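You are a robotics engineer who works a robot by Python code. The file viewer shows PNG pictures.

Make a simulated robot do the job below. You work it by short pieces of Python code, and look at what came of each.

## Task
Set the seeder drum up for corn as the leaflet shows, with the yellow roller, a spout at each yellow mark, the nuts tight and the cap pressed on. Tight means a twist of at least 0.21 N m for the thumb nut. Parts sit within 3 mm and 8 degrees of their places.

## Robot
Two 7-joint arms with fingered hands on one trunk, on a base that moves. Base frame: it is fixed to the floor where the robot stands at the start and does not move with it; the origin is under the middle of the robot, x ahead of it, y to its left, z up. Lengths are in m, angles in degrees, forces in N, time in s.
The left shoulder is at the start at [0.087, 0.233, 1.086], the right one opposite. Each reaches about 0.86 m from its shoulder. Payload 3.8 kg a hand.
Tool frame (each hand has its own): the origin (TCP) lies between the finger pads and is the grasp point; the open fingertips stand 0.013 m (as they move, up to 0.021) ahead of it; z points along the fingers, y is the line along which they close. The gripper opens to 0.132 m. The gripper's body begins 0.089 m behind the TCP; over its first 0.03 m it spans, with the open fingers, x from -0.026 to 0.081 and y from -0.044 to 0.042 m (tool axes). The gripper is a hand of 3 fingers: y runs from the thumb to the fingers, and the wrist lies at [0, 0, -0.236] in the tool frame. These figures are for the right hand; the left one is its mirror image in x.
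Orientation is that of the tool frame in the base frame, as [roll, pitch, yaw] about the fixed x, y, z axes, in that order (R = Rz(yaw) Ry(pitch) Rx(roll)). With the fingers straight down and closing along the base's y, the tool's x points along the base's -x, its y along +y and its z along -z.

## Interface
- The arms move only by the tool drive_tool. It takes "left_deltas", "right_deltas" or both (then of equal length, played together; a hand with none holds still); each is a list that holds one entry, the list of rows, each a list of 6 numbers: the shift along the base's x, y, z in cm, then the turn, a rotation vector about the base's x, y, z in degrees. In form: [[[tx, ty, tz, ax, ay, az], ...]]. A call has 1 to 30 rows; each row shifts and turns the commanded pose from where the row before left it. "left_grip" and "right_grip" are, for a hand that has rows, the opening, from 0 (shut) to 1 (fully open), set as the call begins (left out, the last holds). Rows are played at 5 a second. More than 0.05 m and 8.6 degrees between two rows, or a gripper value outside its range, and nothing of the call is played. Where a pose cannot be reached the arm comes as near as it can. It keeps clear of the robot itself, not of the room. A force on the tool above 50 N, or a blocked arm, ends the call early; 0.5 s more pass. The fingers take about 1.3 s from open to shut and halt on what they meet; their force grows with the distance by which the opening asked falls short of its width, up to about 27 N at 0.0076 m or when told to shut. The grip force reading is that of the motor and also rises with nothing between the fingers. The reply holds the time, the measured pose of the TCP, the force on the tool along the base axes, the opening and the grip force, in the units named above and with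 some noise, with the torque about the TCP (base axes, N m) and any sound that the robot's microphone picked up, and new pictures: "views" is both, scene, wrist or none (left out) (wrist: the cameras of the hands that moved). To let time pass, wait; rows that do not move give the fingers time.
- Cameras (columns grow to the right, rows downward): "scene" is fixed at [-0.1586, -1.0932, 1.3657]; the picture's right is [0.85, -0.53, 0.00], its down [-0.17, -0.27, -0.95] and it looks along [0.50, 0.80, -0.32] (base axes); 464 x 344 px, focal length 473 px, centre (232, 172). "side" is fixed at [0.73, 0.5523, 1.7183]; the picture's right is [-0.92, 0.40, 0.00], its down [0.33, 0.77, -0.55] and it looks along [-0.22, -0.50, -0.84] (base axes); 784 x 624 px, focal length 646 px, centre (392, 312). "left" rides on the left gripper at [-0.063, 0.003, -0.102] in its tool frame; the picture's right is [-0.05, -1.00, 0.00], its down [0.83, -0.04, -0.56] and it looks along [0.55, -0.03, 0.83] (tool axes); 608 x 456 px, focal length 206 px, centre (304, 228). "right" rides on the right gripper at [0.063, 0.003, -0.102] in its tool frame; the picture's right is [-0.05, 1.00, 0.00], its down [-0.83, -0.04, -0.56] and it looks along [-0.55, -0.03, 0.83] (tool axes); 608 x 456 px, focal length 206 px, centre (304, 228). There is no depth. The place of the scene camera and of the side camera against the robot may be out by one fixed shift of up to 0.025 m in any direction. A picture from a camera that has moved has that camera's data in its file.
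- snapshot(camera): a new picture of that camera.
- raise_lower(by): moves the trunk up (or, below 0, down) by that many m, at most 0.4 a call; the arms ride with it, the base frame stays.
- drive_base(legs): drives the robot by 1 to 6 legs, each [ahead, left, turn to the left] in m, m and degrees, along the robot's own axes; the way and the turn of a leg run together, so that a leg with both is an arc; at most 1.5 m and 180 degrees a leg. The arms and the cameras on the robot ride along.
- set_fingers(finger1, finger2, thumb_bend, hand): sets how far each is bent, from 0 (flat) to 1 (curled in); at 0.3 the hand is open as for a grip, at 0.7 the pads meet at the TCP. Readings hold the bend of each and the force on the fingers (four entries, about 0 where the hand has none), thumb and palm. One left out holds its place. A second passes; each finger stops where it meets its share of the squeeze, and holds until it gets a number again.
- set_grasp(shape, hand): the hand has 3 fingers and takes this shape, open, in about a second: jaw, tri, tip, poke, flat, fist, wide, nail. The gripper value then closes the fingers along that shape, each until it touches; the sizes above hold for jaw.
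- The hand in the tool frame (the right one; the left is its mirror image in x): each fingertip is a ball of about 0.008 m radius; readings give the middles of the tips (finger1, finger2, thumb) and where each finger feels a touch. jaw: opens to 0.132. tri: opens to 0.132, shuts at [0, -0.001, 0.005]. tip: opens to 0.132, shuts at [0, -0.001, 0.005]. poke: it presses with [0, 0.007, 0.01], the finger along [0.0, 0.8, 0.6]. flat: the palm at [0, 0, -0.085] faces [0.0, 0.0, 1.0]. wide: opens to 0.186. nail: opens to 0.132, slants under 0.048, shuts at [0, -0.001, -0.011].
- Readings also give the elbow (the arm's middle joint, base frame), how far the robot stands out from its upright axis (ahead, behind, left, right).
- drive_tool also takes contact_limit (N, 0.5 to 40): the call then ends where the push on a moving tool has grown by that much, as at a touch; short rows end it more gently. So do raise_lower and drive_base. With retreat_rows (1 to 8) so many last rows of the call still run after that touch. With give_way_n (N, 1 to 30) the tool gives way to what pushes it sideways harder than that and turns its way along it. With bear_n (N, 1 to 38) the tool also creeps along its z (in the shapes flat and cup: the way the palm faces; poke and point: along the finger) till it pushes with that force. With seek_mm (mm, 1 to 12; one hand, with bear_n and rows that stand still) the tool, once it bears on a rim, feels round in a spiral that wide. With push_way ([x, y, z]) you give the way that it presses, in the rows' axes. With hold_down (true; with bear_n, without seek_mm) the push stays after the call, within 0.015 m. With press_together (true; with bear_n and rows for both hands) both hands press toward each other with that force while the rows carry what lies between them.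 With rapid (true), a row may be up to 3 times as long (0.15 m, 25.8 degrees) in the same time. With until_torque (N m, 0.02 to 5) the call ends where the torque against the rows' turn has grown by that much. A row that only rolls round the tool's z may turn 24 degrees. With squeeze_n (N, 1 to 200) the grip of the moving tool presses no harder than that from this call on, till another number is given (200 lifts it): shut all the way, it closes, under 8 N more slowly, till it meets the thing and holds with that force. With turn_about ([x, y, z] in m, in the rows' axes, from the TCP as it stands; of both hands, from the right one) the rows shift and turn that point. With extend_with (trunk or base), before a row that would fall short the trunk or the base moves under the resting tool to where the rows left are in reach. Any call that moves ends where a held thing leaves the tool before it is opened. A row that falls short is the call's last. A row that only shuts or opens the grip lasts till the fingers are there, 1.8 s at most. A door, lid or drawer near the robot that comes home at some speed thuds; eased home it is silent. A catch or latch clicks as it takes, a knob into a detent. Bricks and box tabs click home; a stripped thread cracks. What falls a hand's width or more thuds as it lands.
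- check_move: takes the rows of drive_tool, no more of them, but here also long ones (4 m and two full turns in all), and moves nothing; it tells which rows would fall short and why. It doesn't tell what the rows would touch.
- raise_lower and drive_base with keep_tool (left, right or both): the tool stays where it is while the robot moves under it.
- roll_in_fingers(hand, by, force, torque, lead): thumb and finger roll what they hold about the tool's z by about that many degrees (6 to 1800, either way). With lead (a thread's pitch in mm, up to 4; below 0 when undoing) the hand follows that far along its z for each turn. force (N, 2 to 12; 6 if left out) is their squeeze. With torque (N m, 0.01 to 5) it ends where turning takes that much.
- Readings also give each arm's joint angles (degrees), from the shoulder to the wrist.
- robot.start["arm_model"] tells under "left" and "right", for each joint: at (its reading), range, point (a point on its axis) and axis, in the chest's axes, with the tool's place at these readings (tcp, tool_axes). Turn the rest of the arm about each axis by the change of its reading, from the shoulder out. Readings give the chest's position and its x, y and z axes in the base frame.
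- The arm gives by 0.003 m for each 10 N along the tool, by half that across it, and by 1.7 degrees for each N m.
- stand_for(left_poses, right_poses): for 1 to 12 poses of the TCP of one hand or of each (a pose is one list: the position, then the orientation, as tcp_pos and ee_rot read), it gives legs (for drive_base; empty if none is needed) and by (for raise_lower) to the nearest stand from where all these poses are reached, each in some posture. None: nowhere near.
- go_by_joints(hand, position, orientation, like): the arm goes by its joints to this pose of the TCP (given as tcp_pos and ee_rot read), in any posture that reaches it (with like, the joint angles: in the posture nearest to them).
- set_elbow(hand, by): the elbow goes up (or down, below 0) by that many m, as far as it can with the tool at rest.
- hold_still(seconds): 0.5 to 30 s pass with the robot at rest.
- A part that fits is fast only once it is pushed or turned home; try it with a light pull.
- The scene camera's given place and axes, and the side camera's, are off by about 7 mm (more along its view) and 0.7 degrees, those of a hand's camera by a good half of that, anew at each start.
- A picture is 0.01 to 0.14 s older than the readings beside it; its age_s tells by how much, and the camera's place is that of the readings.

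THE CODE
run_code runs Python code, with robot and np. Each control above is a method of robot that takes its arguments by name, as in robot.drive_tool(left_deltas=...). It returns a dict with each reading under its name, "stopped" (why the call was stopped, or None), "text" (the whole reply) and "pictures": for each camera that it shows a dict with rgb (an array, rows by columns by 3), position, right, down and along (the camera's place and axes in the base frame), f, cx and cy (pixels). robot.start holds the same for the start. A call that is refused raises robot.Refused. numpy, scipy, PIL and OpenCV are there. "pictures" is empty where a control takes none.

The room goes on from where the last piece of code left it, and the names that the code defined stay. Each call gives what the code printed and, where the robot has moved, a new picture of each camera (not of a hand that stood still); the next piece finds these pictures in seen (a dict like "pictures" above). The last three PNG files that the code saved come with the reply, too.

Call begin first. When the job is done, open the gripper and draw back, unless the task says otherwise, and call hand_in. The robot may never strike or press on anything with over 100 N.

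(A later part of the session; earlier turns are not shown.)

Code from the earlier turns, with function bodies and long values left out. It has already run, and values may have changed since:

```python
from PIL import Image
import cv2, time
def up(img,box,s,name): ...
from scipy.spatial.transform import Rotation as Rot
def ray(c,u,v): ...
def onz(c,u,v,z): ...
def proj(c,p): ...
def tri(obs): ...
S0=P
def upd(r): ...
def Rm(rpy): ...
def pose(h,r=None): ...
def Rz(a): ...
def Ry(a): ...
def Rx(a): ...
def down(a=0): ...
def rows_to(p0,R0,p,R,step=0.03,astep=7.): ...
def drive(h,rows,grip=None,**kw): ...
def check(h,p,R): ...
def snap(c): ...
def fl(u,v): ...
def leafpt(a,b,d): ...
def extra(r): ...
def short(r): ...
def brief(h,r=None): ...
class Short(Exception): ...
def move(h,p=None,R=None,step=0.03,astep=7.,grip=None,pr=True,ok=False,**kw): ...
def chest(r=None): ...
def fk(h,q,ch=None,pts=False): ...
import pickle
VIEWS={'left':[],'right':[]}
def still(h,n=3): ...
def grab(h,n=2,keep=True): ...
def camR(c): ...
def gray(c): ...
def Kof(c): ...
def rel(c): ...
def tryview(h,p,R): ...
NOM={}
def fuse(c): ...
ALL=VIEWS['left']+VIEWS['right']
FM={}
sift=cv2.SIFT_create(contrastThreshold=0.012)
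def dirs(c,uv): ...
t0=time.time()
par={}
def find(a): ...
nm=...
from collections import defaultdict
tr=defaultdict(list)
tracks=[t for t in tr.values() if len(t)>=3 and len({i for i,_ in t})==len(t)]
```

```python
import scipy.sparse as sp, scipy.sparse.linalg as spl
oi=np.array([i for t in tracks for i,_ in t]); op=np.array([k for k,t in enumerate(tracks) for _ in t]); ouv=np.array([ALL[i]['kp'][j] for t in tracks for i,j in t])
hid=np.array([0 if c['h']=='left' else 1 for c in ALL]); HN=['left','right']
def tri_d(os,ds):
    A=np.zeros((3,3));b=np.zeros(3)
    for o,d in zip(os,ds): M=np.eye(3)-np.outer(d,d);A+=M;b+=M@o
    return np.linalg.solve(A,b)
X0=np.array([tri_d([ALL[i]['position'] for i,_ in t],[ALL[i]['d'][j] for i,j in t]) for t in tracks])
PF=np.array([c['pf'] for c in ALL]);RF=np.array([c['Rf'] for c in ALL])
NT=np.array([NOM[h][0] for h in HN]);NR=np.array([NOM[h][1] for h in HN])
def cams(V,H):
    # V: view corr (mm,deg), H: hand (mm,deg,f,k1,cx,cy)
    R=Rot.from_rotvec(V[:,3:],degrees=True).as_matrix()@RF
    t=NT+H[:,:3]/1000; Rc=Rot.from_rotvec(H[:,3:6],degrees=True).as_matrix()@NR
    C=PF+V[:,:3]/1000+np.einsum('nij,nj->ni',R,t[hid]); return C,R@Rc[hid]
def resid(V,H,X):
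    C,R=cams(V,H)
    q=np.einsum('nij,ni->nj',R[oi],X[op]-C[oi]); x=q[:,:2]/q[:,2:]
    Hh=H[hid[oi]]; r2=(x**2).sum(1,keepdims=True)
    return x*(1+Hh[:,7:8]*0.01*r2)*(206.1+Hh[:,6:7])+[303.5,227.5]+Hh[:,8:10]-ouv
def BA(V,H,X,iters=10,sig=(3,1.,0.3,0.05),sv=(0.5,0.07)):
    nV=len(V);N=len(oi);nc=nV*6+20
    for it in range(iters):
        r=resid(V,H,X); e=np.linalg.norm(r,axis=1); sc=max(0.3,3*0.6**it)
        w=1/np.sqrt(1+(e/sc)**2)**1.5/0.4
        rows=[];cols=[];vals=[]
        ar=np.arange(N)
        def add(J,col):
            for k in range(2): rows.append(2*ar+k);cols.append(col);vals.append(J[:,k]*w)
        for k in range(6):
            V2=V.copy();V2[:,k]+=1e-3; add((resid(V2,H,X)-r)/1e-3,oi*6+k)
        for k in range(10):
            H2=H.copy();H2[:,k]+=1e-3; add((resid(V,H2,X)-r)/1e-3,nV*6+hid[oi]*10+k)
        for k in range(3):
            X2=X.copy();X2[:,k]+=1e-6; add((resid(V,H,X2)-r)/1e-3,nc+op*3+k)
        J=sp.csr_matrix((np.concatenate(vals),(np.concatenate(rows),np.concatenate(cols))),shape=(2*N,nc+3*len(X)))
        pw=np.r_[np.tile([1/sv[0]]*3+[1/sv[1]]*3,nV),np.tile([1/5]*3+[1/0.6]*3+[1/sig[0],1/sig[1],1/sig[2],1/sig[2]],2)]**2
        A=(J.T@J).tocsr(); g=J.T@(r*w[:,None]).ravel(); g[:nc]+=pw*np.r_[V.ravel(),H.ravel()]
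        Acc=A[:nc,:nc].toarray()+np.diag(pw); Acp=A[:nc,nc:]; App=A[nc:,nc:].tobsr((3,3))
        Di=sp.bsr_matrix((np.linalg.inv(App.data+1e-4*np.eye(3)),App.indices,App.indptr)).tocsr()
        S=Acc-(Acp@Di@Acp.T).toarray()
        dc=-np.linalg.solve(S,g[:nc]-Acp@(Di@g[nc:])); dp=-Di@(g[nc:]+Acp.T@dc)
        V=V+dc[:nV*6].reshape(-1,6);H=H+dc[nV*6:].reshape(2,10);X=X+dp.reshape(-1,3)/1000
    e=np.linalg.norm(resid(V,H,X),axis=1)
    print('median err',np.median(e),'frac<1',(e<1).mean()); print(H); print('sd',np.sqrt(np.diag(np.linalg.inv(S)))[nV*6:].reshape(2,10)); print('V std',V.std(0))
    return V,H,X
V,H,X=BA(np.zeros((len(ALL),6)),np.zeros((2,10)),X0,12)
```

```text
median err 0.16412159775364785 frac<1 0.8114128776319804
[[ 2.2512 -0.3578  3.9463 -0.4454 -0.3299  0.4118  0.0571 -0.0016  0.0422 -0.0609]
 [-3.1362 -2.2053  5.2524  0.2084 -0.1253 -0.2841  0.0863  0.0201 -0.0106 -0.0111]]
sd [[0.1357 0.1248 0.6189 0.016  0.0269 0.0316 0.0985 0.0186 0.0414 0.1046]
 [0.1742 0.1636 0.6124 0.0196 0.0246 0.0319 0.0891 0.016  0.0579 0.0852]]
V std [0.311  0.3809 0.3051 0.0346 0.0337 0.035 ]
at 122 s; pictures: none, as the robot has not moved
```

```python
V,H,X=BA(V,H,X,8,sig=(0.03,0.001,0.02,0))
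CAL={h:(NT[i]+H[i,:3]/1000,Rot.from_rotvec(H[i,3:6],degrees=True).as_matrix()@NR[i]) for i,h in enumerate(HN)}
def setcam(c,p=None,R=None):
    if p is not None: c['pf']=p
    if R is not None: c['Rf']=R
    t,Rc=CAL[c['h']]; c['C']=c['pf']+c['Rf']@t; c['RC']=c['Rf']@Rc
for i,c in enumerate(ALL):
    setcam(c,PF[i]+V[i,:3]/1000,Rot.from_rotvec(V[i,3:],degrees=True).as_matrix()@RF[i])
def pj(c,P):
    q=(np.asarray(P)-c['C'])@c['RC']
    return q[...,:2]/q[...,2:]*c['f']+[c['cx']-0.5,c['cy']-0.5]
def ry(c,u,v):
    d=c['RC']@np.array([(u+0.5-c['cx'])/c['f'],(v+0.5-c['cy'])/c['f'],1]); return c['C'],d/np.linalg.norm(d)
def oz(c,u,v,z):
    o,d=ry(c,u,v); return o+d*(z-o[2])/d[2]
def tr3(obs):
    p=tri_d(*zip(*[ry(*o) for o in obs])); return p,[np.round(pj(c,p)-[u,v],1) for c,u,v in obs]
e=np.linalg.norm(resid(V,H,X),axis=1); emax=np.zeros(len(X)); np.maximum.at(emax,op,e); cnt=np.bincount(op)
G=X[(emax<0.6)&(cnt>=4)]
m=(G[:,0]>0.36)&(G[:,0]<0.75)&(abs(G[:,1])<0.4)&(G[:,2]>0.84)&(G[:,2]<0.93)
hh,ed=np.histogram(G[m,2],bins=np.arange(0.86,0.93,0.001)); print([(round(a,3),int(b)) for a,b in zip(ed,hh) if b>3])
def ortho(c,z,x0,x1,y0,y1,res=0.0005,mask=True):
    # picture up = +x, left = +y
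    xs=np.arange(x1,x0,-res);ys=np.arange(y1,y0,-res)
    Pw=np.stack([*np.meshgrid(xs,ys,indexing='ij'),np.full((len(xs),len(ys)),z)],-1)
    uv=pj(c,Pw).astype(np.float32); zc=(Pw-c['C'])@c['RC'][:,2]; uv[zc<0.01]=-10
    im=cv2.remap(c['rgb'],uv[...,0],uv[...,1],cv2.INTER_CUBIC)
    if not mask: return im
    mk=cv2.remap(FM[c['h']],uv[...,0],uv[...,1],cv2.INTER_NEAREST) if c['h'] in FM else np.full(im.shape[:2],255)
    return im,mk>0
pickle.dump((CAL,NOM),open('cal.pkl','wb')); print(CAL)
```

```text
median err 0.1717220889588395 frac<1 0.8178211779066219
[[ 2.2851 -0.3277  3.9804 -0.4471 -0.3212  0.4208  0.003  -0.      0.003  -0.0023]
 [-3.2093 -2.2009  5.4241  0.212  -0.1326 -0.2925  0.007   0.      0.001  -0.0012]]
sd [[0.1265 0.1223 0.6027 0.0157 0.0174 0.0311 0.0275 0.001  0.018  0.0194]
 [0.1647 0.1558 0.5978 0.0192 0.0204 0.0315 0.0277 0.001  0.0189 0.0193]]
V std [0.3104 0.3854 0.3109 0.0341 0.0344 0.0351]
[(np.float64(0.86), 4), (np.float64(0.861), 8), (np.float64(0.864), 4), (np.float64(0.869), 5), (np.float64(0.87), 6), (np.float64(0.871), 8), (np.float64(0.873), 4), (np.float64(0.874), 7), (np.float64(0.875), 4), (np.float64(0.88), 4), (np.float64(0.881), 4), (np.float64(0.886), 6), (np.float64(0.89), 4), (np.float64(0.891), 4), (np.float64(0.896), 12), (np.float64(0.898), 10), (np.float64(0.9), 12), (np.float64(0.902), 4), (np.float64(0.906), 4), (np.float64(0.908), 7), (np.float64(0.909), 4)]
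{'left': (array([-0.0608,  0.0032, -0.0987]), array([[-0.0441,  0.8339,  0.5502],
       [-0.999 , -0.041 , -0.018 ],
       [ 0.0075, -0.5504,  0.8348]])), 'right': (array([ 0.0596,  0.0011, -0.0967]), array([[-0.0472, -0.8293, -0.5568],
       [ 0.9989, -0.0374, -0.0289],
       [ 0.0031, -0.5575,  0.8302]]))}
at 122 s; pictures: none, as the robot has not moved
```

```python
def mosaic(views,z,box,res=0.0005,maxang=50):
    ims=[]
    for c in views:
        im,mk=ortho(c,z,*box,res); im=im.astype(np.float32); 
        xs=np.arange(box[1],box[0],-res);ys=np.arange(box[3],box[2],-res)
        d=np.hypot(xs[:,None]-c['C'][0],ys[None]-c['C'][1]); mk=mk&(d<np.tan(np.radians(maxang))*(c['C'][2]-z))
        im[~mk]=np.nan; ims.append(im)
    import warnings
    with warnings.catch_warnings():
        warnings.simplefilter('ignore'); return np.nan_to_num(np.nanmedian(ims,0)).astype(np.uint8)
def sweep(views,box,zs,res=0.0006):
    out=[]
    for z in zs:
        L=[]
        for c in views:
            im,mk=ortho(c,z,*box,res)
            if mk.mean()<0.98 or np.hypot(*(c['C'][:2]-[(box[0]+box[1])/2,(box[2]+box[3])/2]))>0.25: continue
            g=im.astype(np.float32).mean(2); g=cv2.GaussianBlur(g,(0,0),1.2)-cv2.GaussianBlur(g,(0,0),5); g=g/np.linalg.norm(g); L.append(g.ravel())
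        L=np.array(L); S=L@L.T; out.append((S.sum()-len(L))/(len(L)*(len(L)-1)))
    out=np.array(out); return round(zs[out.argmax()],4),out.max().round(2),len(L)
for box in [(0.45,0.52,-0.23,-0.18),(0.56,0.63,0.24,0.29),(0.36,0.42,0.02,0.09),(0.56,0.63,-0.08,-0.02)]:
    print(box,sweep(ALL,box,np.arange(0.852,0.872,0.001)))
im=mosaic(ALL,0.862,(0.26,0.82,-0.46,0.46),0.0007); Image.fromarray(im).save('a.png')
im=mosaic(VIEWS['left'],0.87,(0.32,0.62,0.08,0.38),0.0003); Image.fromarray(im).save('b.png')
```

```text
(0.45, 0.52, -0.23, -0.18) (np.float64(0.864), np.float32(0.71), 15)
(0.56, 0.63, 0.24, 0.29) (np.float64(0.871), np.float32(0.13), 10)
(0.36, 0.42, 0.02, 0.09) (np.float64(0.867), np.float32(0.12), 7)
(0.56, 0.63, -0.08, -0.02) (np.float64(0.862), np.float32(0.33), 13)
at 122 s; pictures: a.png, b.png
```

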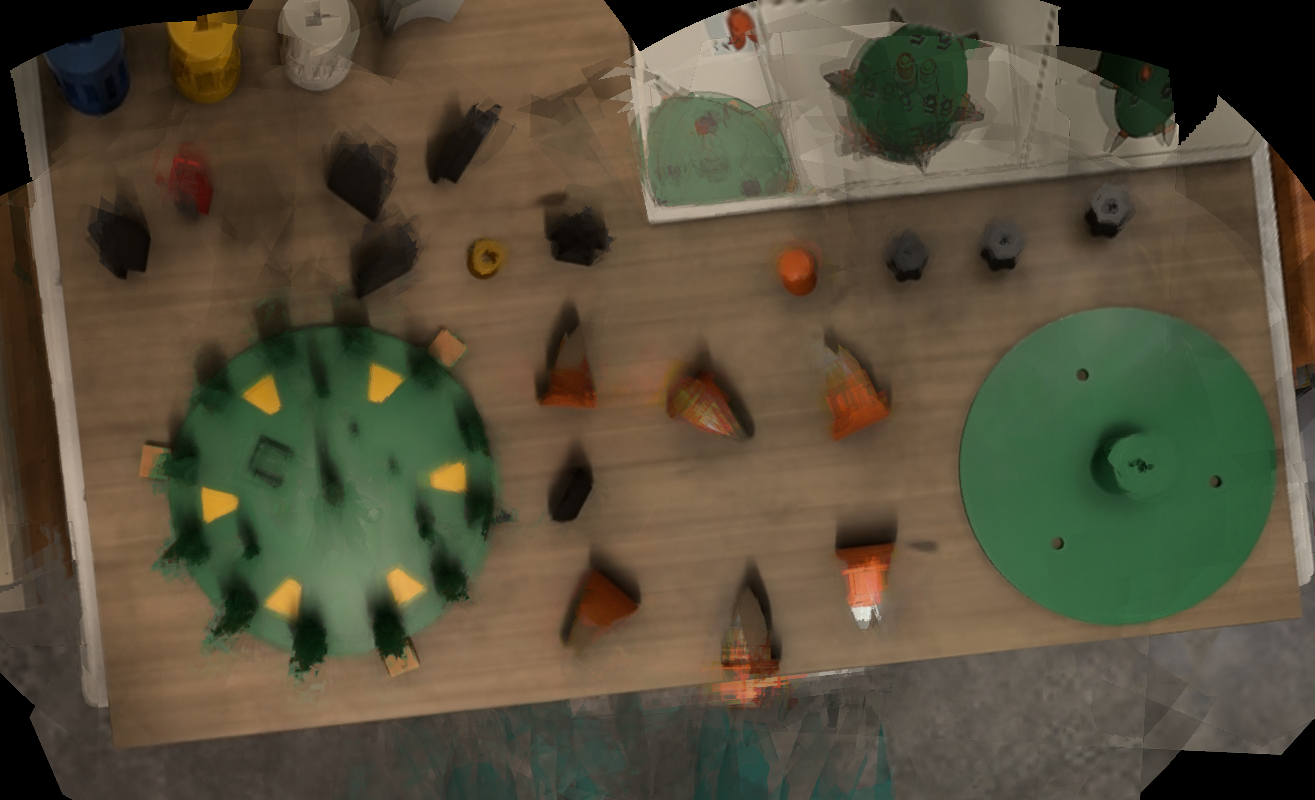

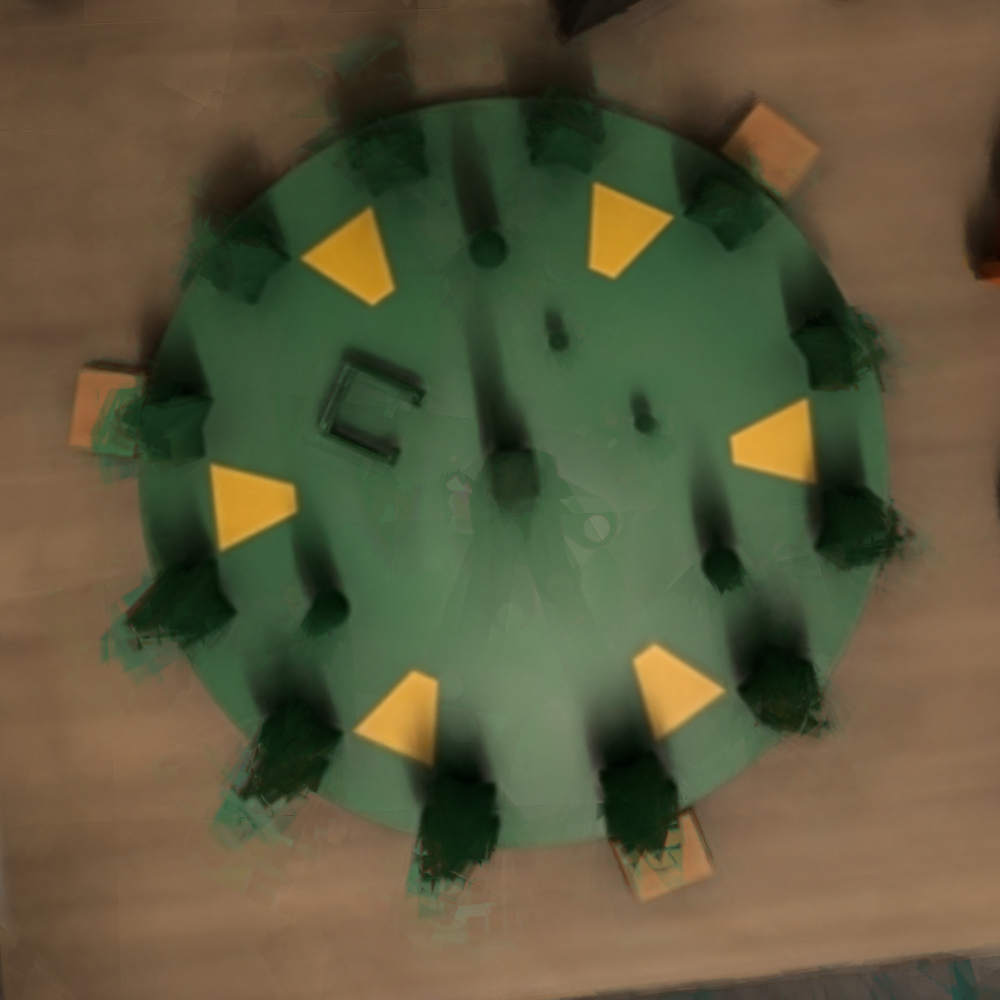

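```python
LV=VIEWS['left']
def yellowmask(im):
    im=im.astype(np.float32); return (im[...,0]-im[...,2]>75)&(im[...,1]>0.68*im[...,0])&(im[...,0]>120)
mk0=[(0.62-v*0.0003,0.38-u*0.0003) for u,v in [(355,255),(625,228),(777,443),(672,690),(403,718),(250,505)]]
res=[]
for (x,y) in mk0:
    obs=[]
    for c in LV:
        im,mk=ortho(c,0.87,x-0.022,x+0.022,y-0.022,y+0.022,0.0002)
        if mk.mean()<0.99: continue
        m=yellowmask(im); A=m.sum()*0.04
        ii,jj=np.nonzero(m)
        if A<300: continue
        obs.append((A,c,pj(c,[x+0.022-ii.mean()*0.0002,y+0.022-jj.mean()*0.0002,0.87])))
    Am=np.percentile([o[0] for o in obs],70); obs=[o for o in obs if abs(o[0]/Am-1)<0.04]
    p,e=tr3([(c,*uv) for A,c,uv in obs]); print(p,len(obs),Am,np.abs(e).max()); res.append(p)
res=np.array(res); DC=res.mean(0); print(DC,np.hypot(*(res-DC)[:,:2].T),np.degrees(np.arctan2(*(res-DC)[:,[1,0]].T)))
from PIL import ImageDraw
def sheet(ims,name,cols=3,labels=None):
    h=max(i.shape[0] for i in ims);w=max(i.shape[1] for i in ims);rows=(len(ims)+cols-1)//cols
    S=np.zeros((rows*h,cols*w,3),np.uint8)
    for k,i in enumerate(ims):
        S[k//cols*h:k//cols*h+i.shape[0],k%cols*w:k%cols*w+i.shape[1]]=i
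        if labels is not None: cv2.putText(S,str(labels[k]),(k%cols*w+4,k//cols*h+18),0,0.6,(255,255,255),2)
    Image.fromarray(S).save(name)
def gam(im,g=0.7): return (255*(im/255.)**g).astype(np.uint8)
zs=[0.898,0.902,0.906,0.91]
sheet([gam(mosaic(LV,z,(0.46,0.60,0.16,0.34),0.00027,40)) for z in zs],'a.png',2,zs)
```

```text
[0.5422 0.2736 0.8699] 11 421.52799999999996 0.4
[0.5512 0.194  0.8699] 13 426.592 0.3
[0.487  0.1468 0.87  ] 15 422.032 0.4
[0.4138 0.1785 0.8701] 12 414.02 0.3
[0.4055 0.2588 0.87  ] 8 401.384 0.4
[0.469  0.3058 0.8699] 12 435.82399999999996 0.2
[0.4781 0.2262 0.87  ] [0.0797 0.0799 0.0799 0.0801 0.0796 0.0801] [  36.4333  -23.8104  -83.6028 -143.4281  155.8839   96.5353]
at 122 s; pictures: a.png
```

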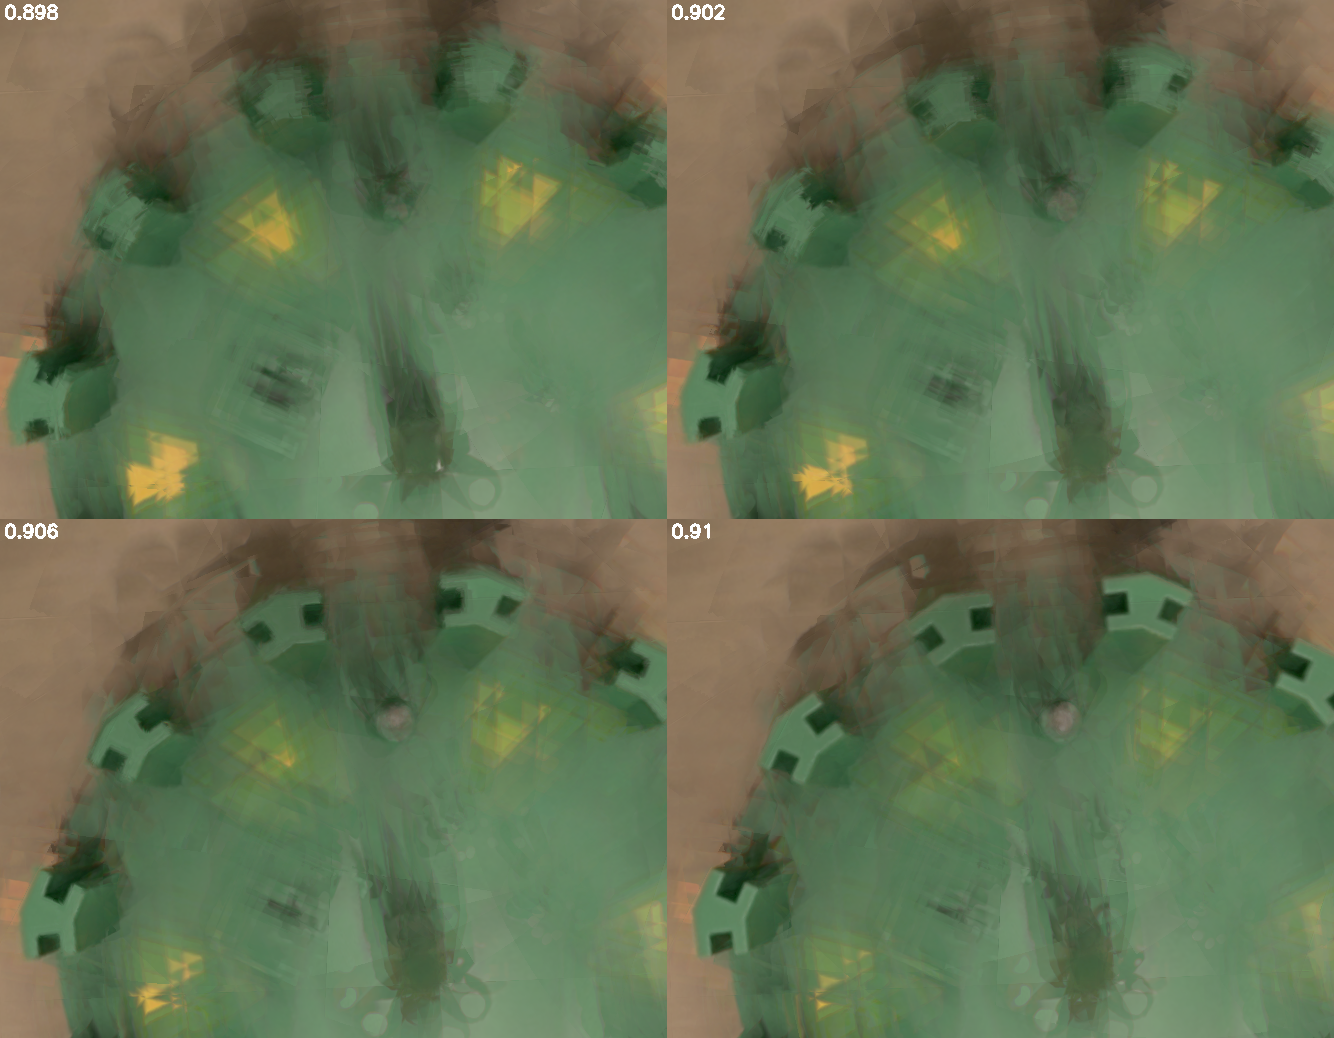

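```python
DC=np.array([0.4781,0.2262,0.870]); TH=6.35
def patch(c,O,eu,ev,ur,vr,res):
    # image: right = +eu, up = +ev
    us=np.arange(ur[0],ur[1],res);vs=np.arange(vr[1],vr[0],-res)
    Pw=np.array(O)+us[None,:,None]*np.array(eu)+vs[:,None,None]*np.array(ev)
    uv=pj(c,Pw).astype(np.float32); zc=(Pw-c['C'])@c['RC'][:,2]; uv[zc<0.01]=-10
    im=cv2.remap(c['rgb'],uv[...,0],uv[...,1],cv2.INTER_CUBIC)
    mk=cv2.remap(FM.get(c['h'],np.full(c['rgb'].shape[:2],255,np.uint8)),uv[...,0],uv[...,1],cv2.INTER_NEAREST)>0
    return im,mk
def er(a): return np.array([np.cos(np.radians(a)),np.sin(np.radians(a)),0])
EZ=np.array([0,0,1.])
def grid(im,ur,vr,res,st=0.005):
    im=im.copy()
    for u in np.arange(np.ceil(ur[0]/st)*st,ur[1],st):
        x=int(round((u-ur[0])/res)); cv2.line(im,(x,im.shape[0]-8),(x,im.shape[0]),(255,255,0),1); cv2.putText(im,'%d'%round(u*1000),(x-8,im.shape[0]-10),0,0.35,(255,255,0),1)
        for v in np.arange(np.ceil(vr[0]/st)*st,vr[1],st):
            y=int(round((vr[1]-v)/res)); cv2.circle(im,(x,y),1,(255,255,0),-1)
    for v in np.arange(np.ceil(vr[0]/st)*st,vr[1],st):
        y=int(round((vr[1]-v)/res)); cv2.putText(im,'%d'%round(v*1000),(2,y+4),0,0.35,(255,255,0),1)
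    return im
outs=[];zs=[0.908,0.909,0.910,0.911]
for z in zs:
    L=[]
    for k in range(12):
        a=TH+30*k
        for c in LV:
            O=np.r_[DC[:2],z]; d=O+er(a)*0.105-c['C']
            if np.linalg.norm(d)>0.26: continue
            im,mk=patch(c,O,er(a-90),er(a),(-0.04,0.04),(0.085,0.12),0.00006)
            if mk.mean()>0.99: L.append(im)
    outs.append(grid(gam(np.median(L,0)),(-0.04,0.04),(0.085,0.12),0.00006))
print(len(L)); sheet(outs[1:3],'a.png',1,zs[1:3]); sheet([cv2.resize(o,None,fx=0.5,fy=0.5,interpolation=cv2.INTER_AREA) for o in outs],'b.png',2,zs)
```

```text
105
at 122 s; pictures: a.png, b.png
```

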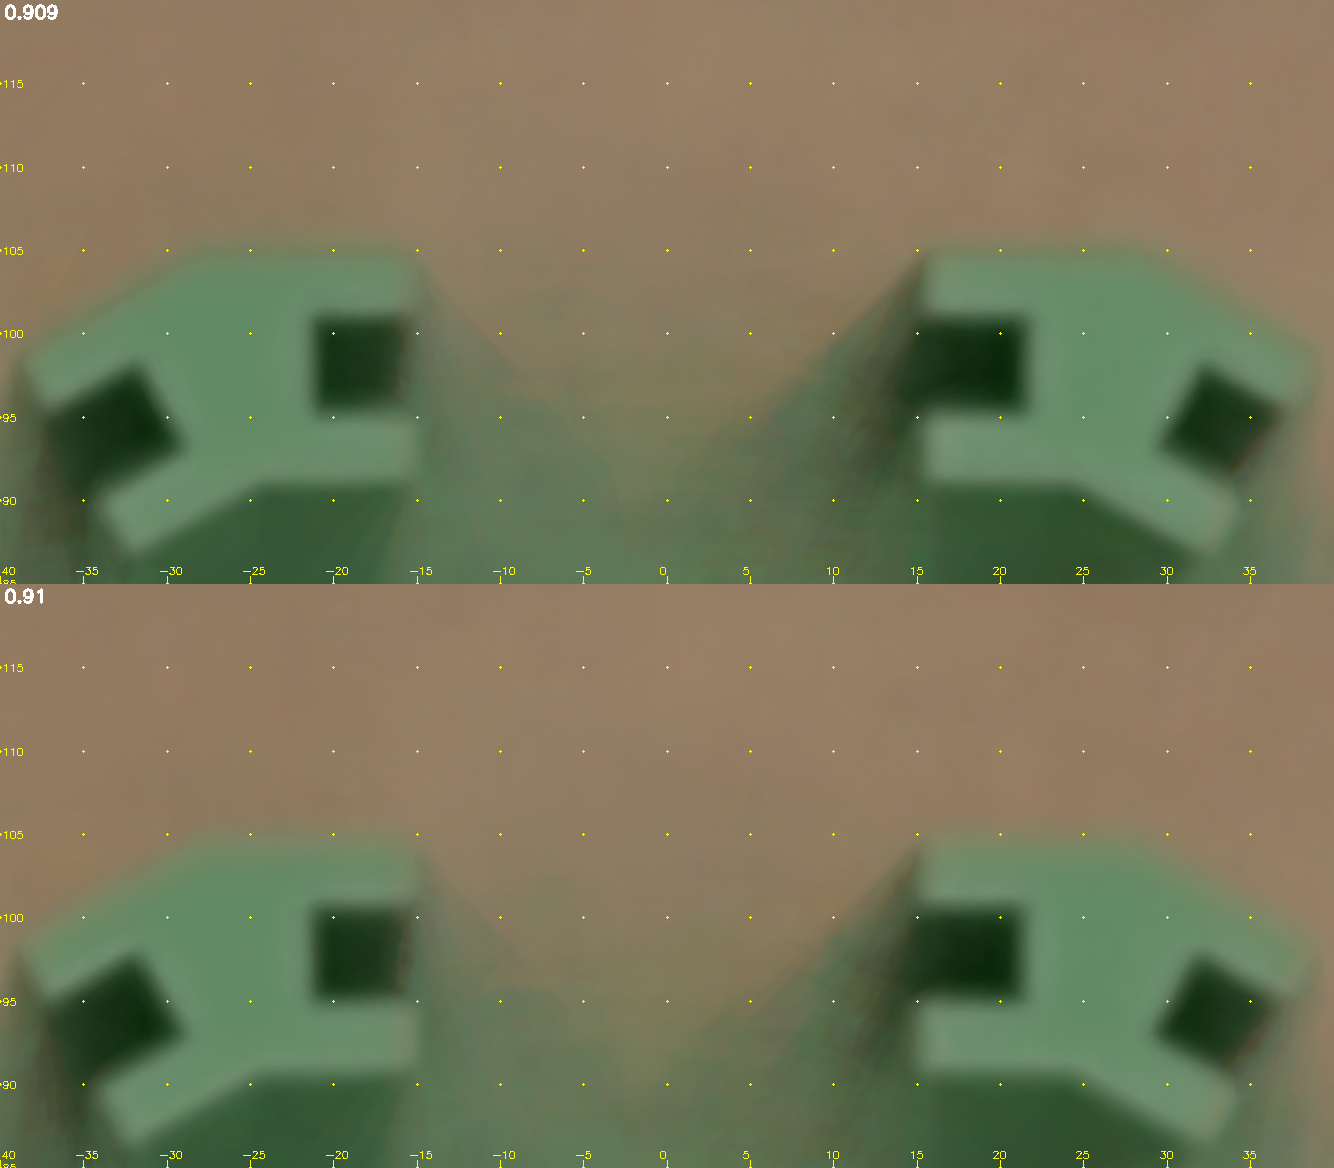

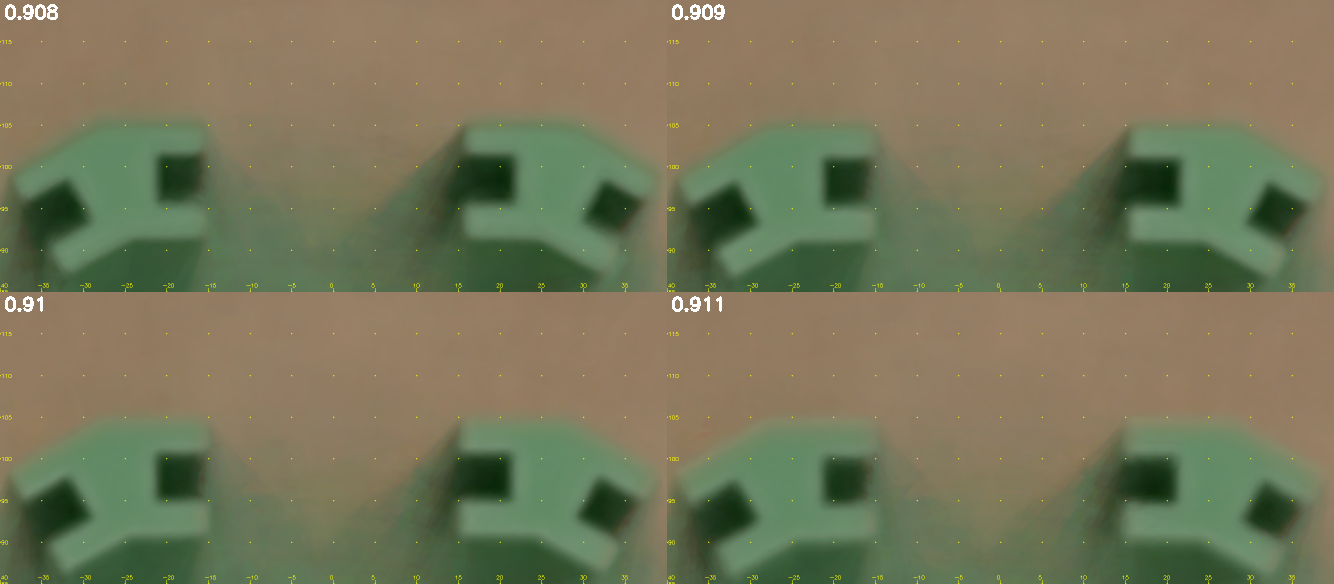

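```python
def elev(c,O,w=0.02,h=(0.0,0.09),res=0.0001):
    d=np.array(O)-c['C']; d[2]=0; d/=np.linalg.norm(d); eu=np.cross(d,EZ)
    im,mk=patch(c,O,eu,EZ,(-w,w),h,res); return grid(gam(im),(-w,w),h,res),mk
def best(views,O,n=4,minang=35,maxd=0.33):
    L=[]
    for c in views:
        d=np.array(O)-c['C']; ang=np.degrees(np.arctan2(np.hypot(*d[:2]),-d[2]))
        if ang<minang or np.linalg.norm(d)>maxd: continue
        L.append((np.linalg.norm(d)/np.sin(np.radians(ang)),c))
    L.sort(key=lambda t:t[0]); return [c for _,c in L]
ims=[]
for c in best(ALL,DC+[0,0,0.04],minang=25,maxd=0.4):
    im,mk=elev(c,DC,0.016,(-0.01,0.1),0.00012)
    if mk.mean()>0.95: ims.append(im)
sheet(ims[:5],'a.png',5)
def topview(views,O,a,w,res=0.0001,maxang=35,maxd=0.3):
    L=[]
    for c in views:
        d=np.array(O)-c['C']; ang=np.degrees(np.arctan2(np.hypot(*d[:2]),-d[2]))
        if ang>maxang or np.linalg.norm(d)>maxd: continue
        im,mk=patch(c,O,er(a-90),er(a),(-w,w),(-w,w),res)
        if mk.mean()>0.97: L.append(im)
    return grid(gam(np.median(L,0)),(-w,w),(-w,w),res,0.005 if w<0.04 else 0.01)
Image.fromarray(topview(LV,DC,TH,0.08,0.00014)).save('b.png')
```

```text
at 122 s; pictures: a.png, b.png
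```

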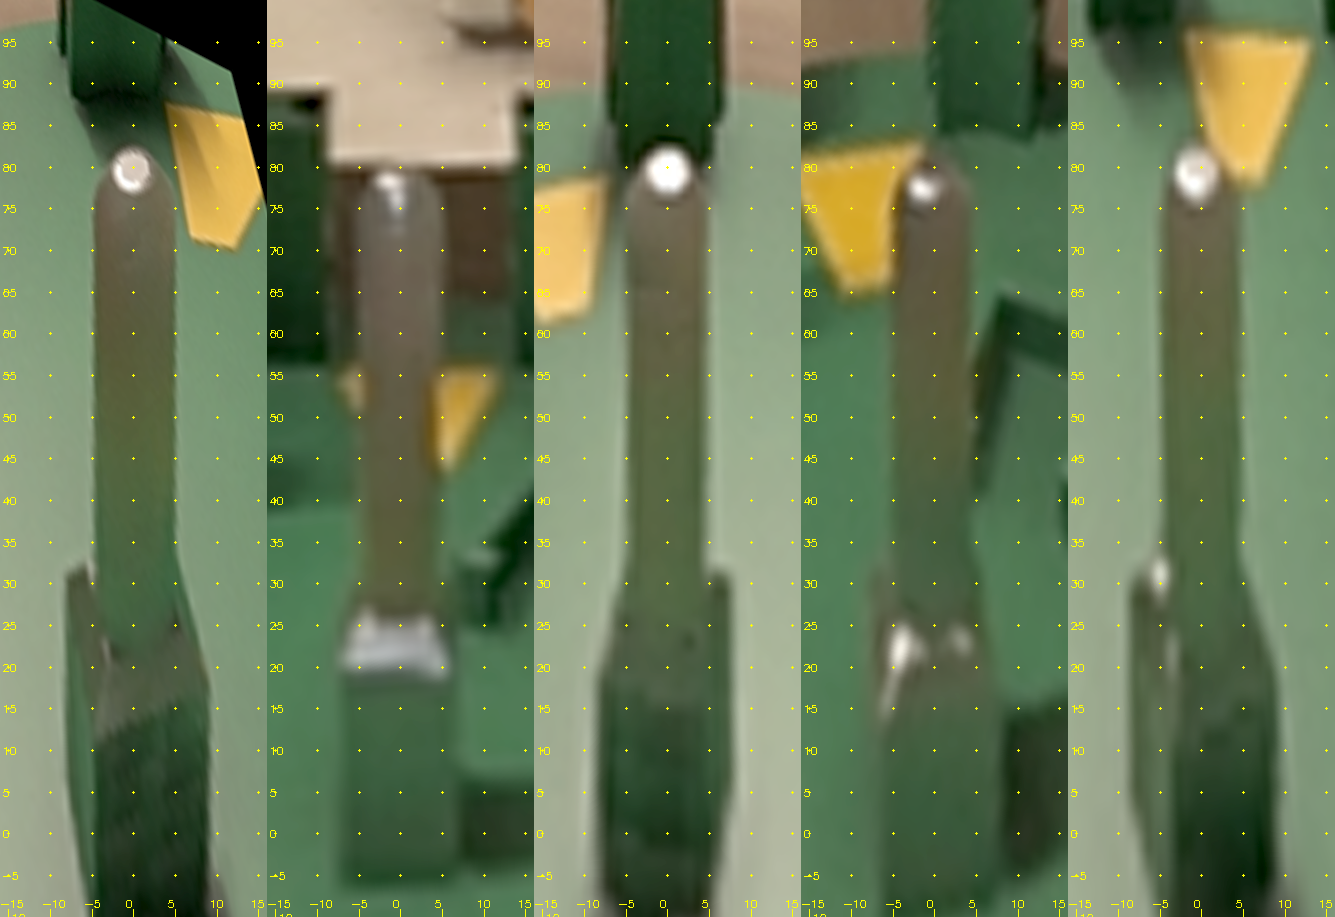

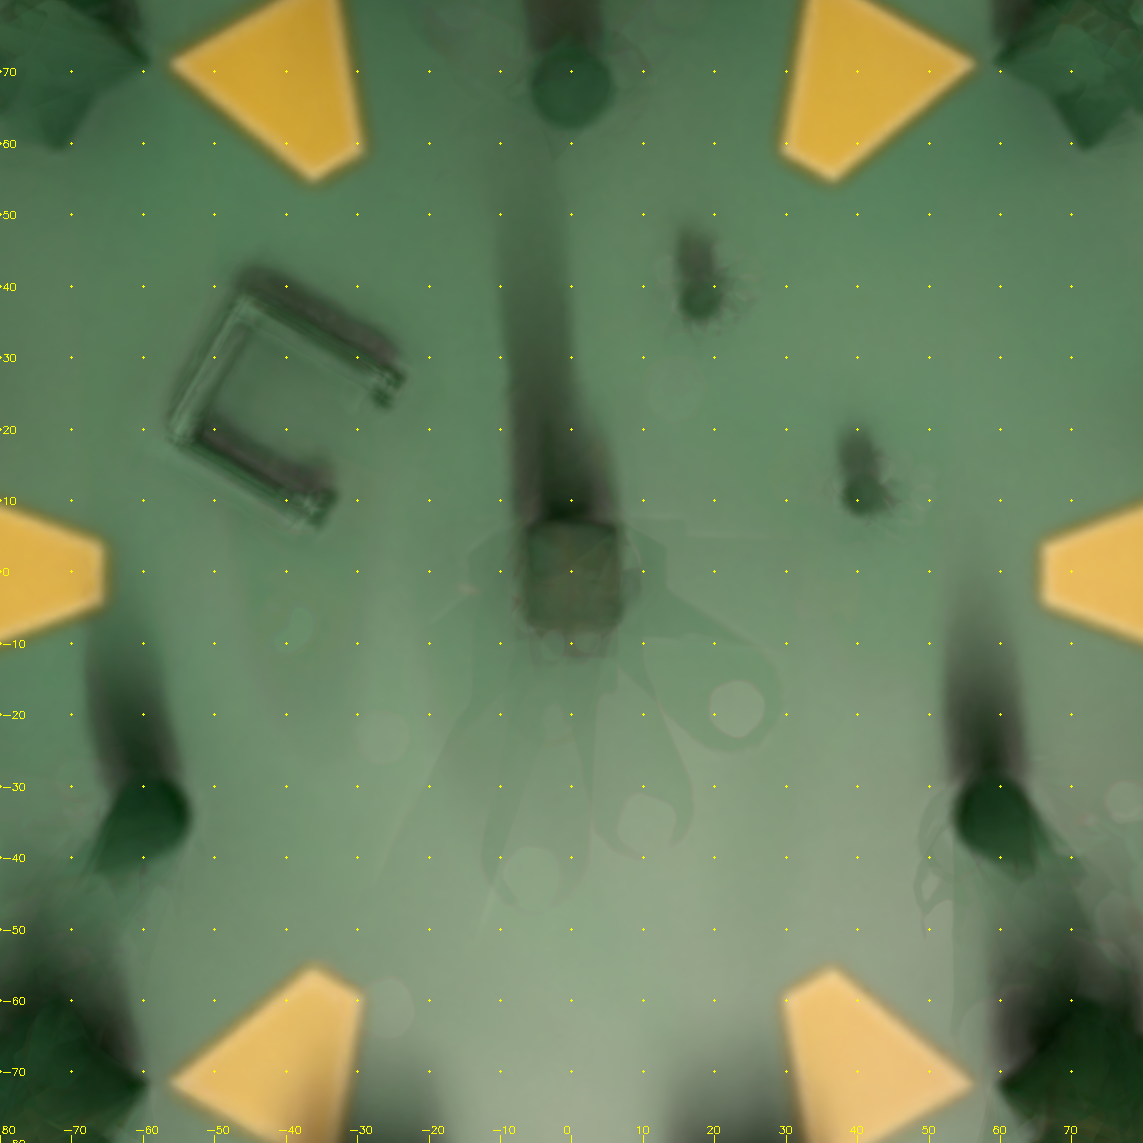

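```python
def dp(r,a,z=0): return DC+er(TH+a)*r+[0,0,z]
ims=[topview(LV,dp(0.046,60,z),TH+60,0.02,0.00009,45) for z in (0.006,0.009,0.012)]
ims+=[topview(LV,dp(0.0385,-50,z),TH-50,0.03,0.000135,45) for z in (0.012,0.016,0.02)]
sheet(ims,'a.png',3)
ims=[]
for O in (dp(0.0424,-25),dp(0.068,0),dp(0.068,120),dp(0.068,240)):
    k=0
    for c in best(ALL,O+[0,0,0.02],minang=30,maxd=0.4):
        im,mk=elev(c,O,0.01,(-0.01,0.07),0.00012)
        if mk.mean()>0.95 and k<2: ims.append(im);k+=1
sheet(ims,'b.png',8)
```

```text
at 122 s; pictures: a.png, b.png
```

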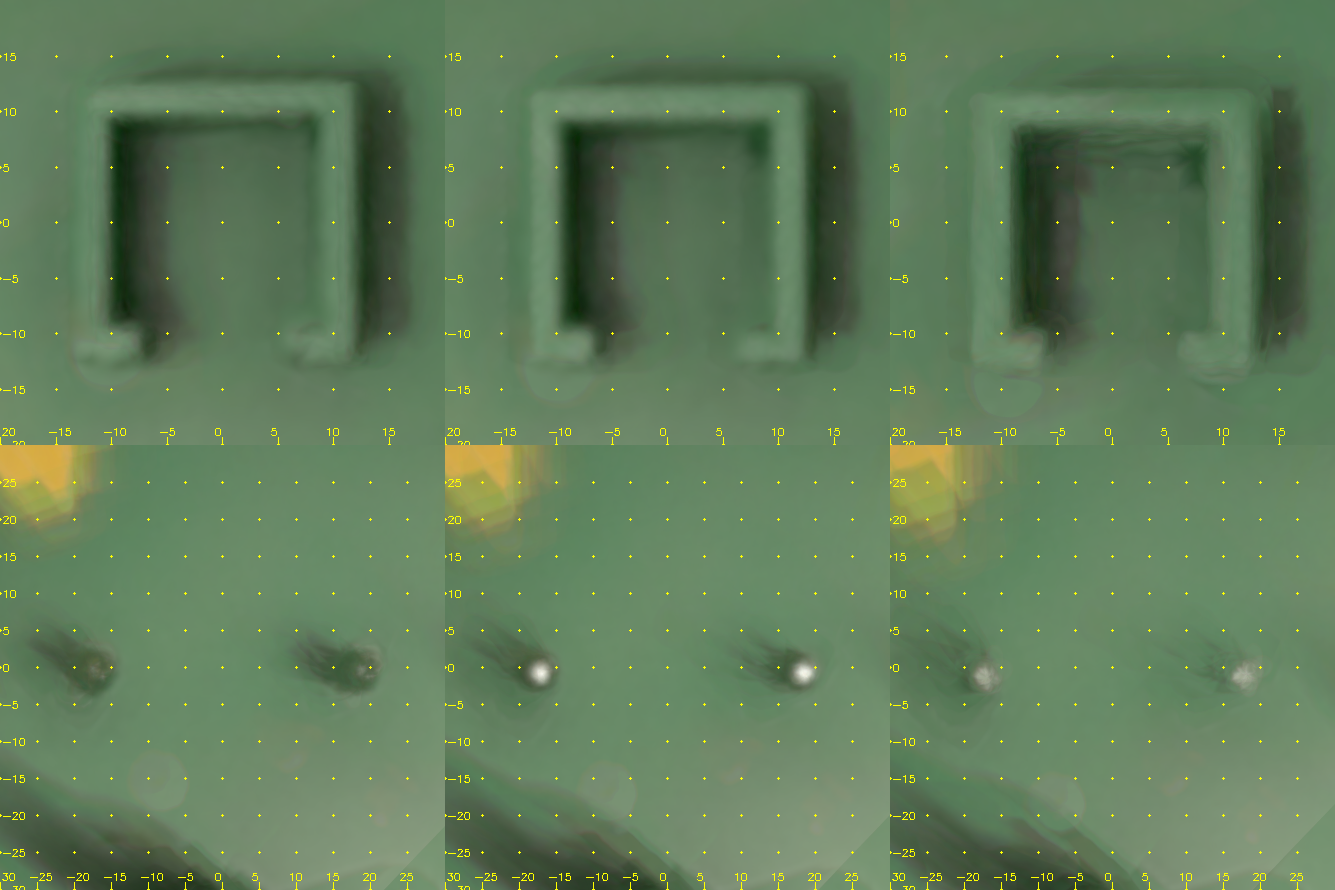

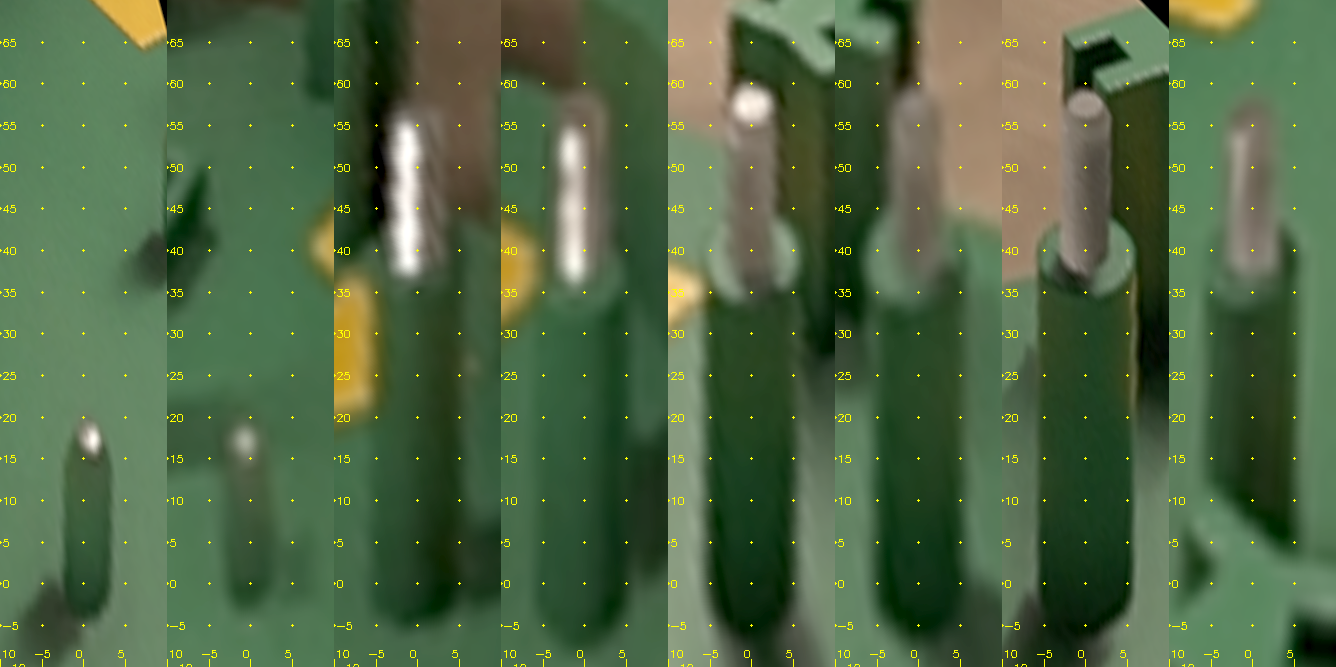

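```python
for i,c in enumerate(LV): print(i,c['C'].round(3),c['RC'][:,2].round(2))
sheet([gam(LV[i]['rgb']) for i in (8,9,10,11)],'a.png',2,[8,9,10,11])
print(robot.stand_for(left_poses=[[0.78,0.32,0.89,180,0,0],[0.80,0.18,0.89,180,0,0],[0.478,0.226,0.97,180,0,0],[0.38,0.226,0.97,180,0,0]])['text'])
print(robot.stand_for(left_poses=[[0.78,0.32,0.89,180,0,0]])['text'])
print(check('left',[0.78,0.32,0.95],down(160)))
```

```text
0 [0.521 0.224 1.129] [-0.55 -0.02 -0.84]
1 [0.559 0.224 1.101] [-0.55 -0.02 -0.84]
2 [0.541 0.253 1.099] [-0.47 -0.29 -0.84]
3 [0.508 0.273 1.099] [-0.26 -0.49 -0.83]
4 [0.477 0.291 1.098] [ 0.01 -0.55 -0.83]
5 [0.445 0.281 1.097] [ 0.29 -0.47 -0.83]
6 [0.426 0.247 1.097] [ 0.49 -0.26 -0.83]
7 [0.438 0.218 1.098] [ 0.55  0.02 -0.84]
8 [0.518 0.256 1.078] [ 0.55  0.02 -0.84]
9 [0.559 0.328 1.069] [ 0.54 -0.08 -0.84]
10 [0.587 0.273 1.053] [ 0.29 -0.67 -0.68]
11 [0.602 0.201 1.079] [-0.03 -0.55 -0.83]
12 [0.647 0.247 1.09 ] [-0.26 -0.25 -0.93]
13 [0.628 0.284 1.09 ] [-0.27 -0.21 -0.94]
14 [0.598 0.188 1.1  ] [-0.54  0.12 -0.84]
15 [0.525 0.18  1.097] [-0.4   0.38 -0.83]
16 [0.499 0.151 1.099] [-0.17  0.53 -0.83]
17 [0.466 0.151 1.098] [ 0.13  0.53 -0.84]
18 [0.47  0.066 1.099] [ 0.27  0.49 -0.83]
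19 [ 0.514 -0.018  1.078] [-0.11  0.54 -0.84]
20 [ 0.552 -0.009  1.08 ] [-0.49  0.26 -0.83]
21 [0.556 0.074 1.078] [-0.51 -0.21 -0.84]
22 [0.518 0.107 1.09 ] [-0.17 -0.52 -0.84]
legs: [[0.0, 0.15, 0.0], [0.0, 0.0, -60.0]]
by: -0.1
legs: [[0.0, 0.225, 0.0], [0.0, 0.0, -60.0]]
by: 0.0
left hand would fall short: row 8, 9, 10, 11 (row 8: the arm is stretched; short by 0.003 m and 1.0 degrees; no clear posture reaches the last pose from here; it does with the base 0.2 m ahead and 0.0 to the left; with extend_with the robot looks for a place from which the rows are in reach)
left fingertips at the last pose, as now bent (base frame): [[0.743, 0.255, 0.945], [0.766, 0.247, 0.945], [0.805, 0.391, 0.945]]
at 122 s; pictures: scene, side, a.png
```

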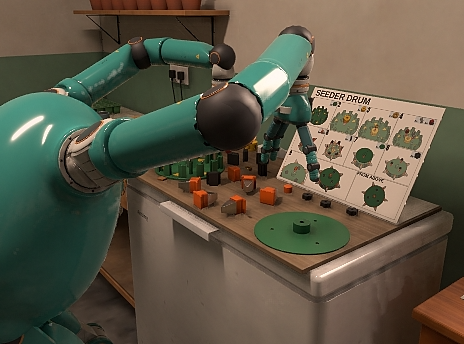

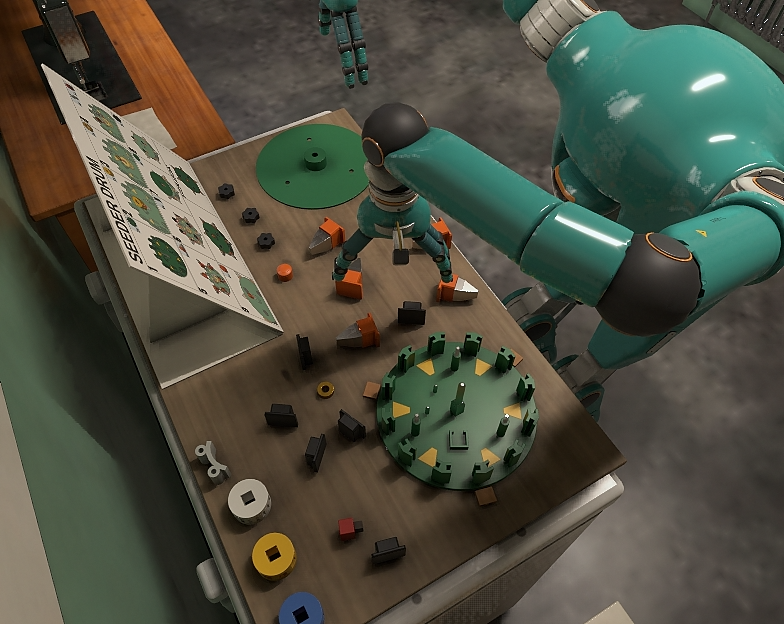

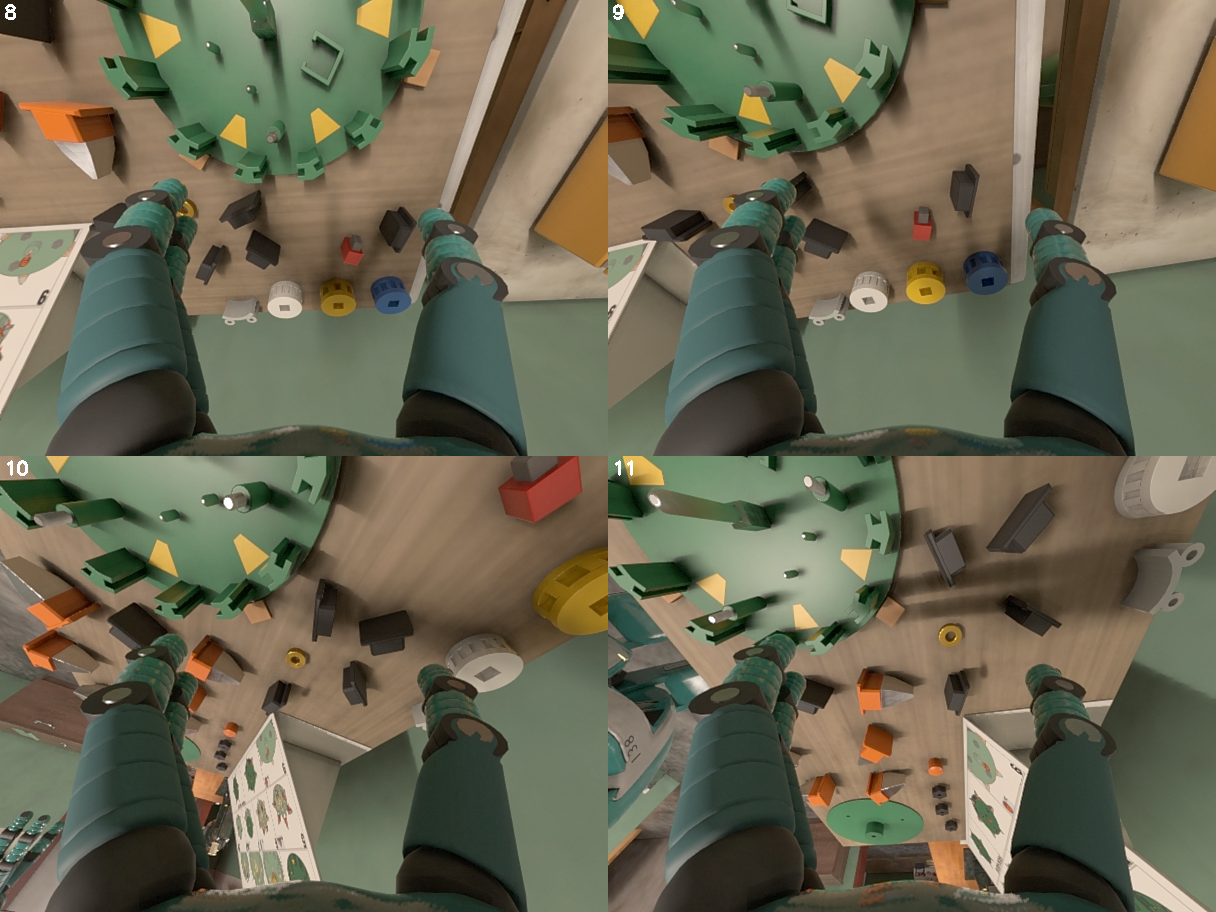

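```python
def ony(c,u,v,y):
    o,d=ray(c,u,v); return o+d*(y-o[1])/d[1]
sc=S0['scene']
for uv in [(128,185),(122,215),(105,260),(85,295),(75,325),(105,335)]: print(uv,ony(sc,*uv,0.0),ony(sc,*uv,-0.1))
print('wheel',onz(S0['right'],303,58,0.1),onz(S0['right'],345,58,0.1),onz(S0['left'],347,203,0.1))
print('handle',tri([(S0['right'],280,156),(sc,208,233)]),tri([(S0['right'],400,137),(sc,160,205)]))
print('freezer foot',onz(S0['right'],250,130,0.0),onz(S0['right'],402,106,0.0))
sheet([gam(LV[i]['rgb'],0.6) for i in (20,21)]+[gam(S0['right']['rgb'],0.6),gam(S0['left']['rgb'],0.6)],'a.png',2)
```

```text
(128, 185) [0.2163 0.     0.9479] [ 0.182  -0.1     0.9861]
(122, 215) [0.1944 0.     0.87  ] [ 0.1621 -0.1     0.9154]
(105, 260) [0.1399 0.     0.756 ] [ 0.1126 -0.1     0.8117]
(85, 295) [0.0799 0.     0.672 ] [ 0.0581 -0.1     0.7354]
(75, 325) [0.0462 0.     0.5934] [ 0.0274 -0.1     0.6641]
(105, 335) [0.1201 0.     0.5318] [ 0.0946 -0.1     0.6081]
wheel [ 0.1069 -0.0965  0.1   ] [0.1165 0.0873 0.1   ] [-0.0611 -0.0019  0.1   ]
handle (array([ 0.3438, -0.1578,  0.8407]), [array([-1.7,  6.6]), array([-5.1,  1.8])]) (array([0.3187, 0.0751, 0.8422]), [array([-3.5,  6.4]), array([-4.3,  0.4])])
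freezer foot [ 0.3935 -0.4096  0.    ] [0.3207 0.416  0.    ]
at 122 s; pictures: a.png
```

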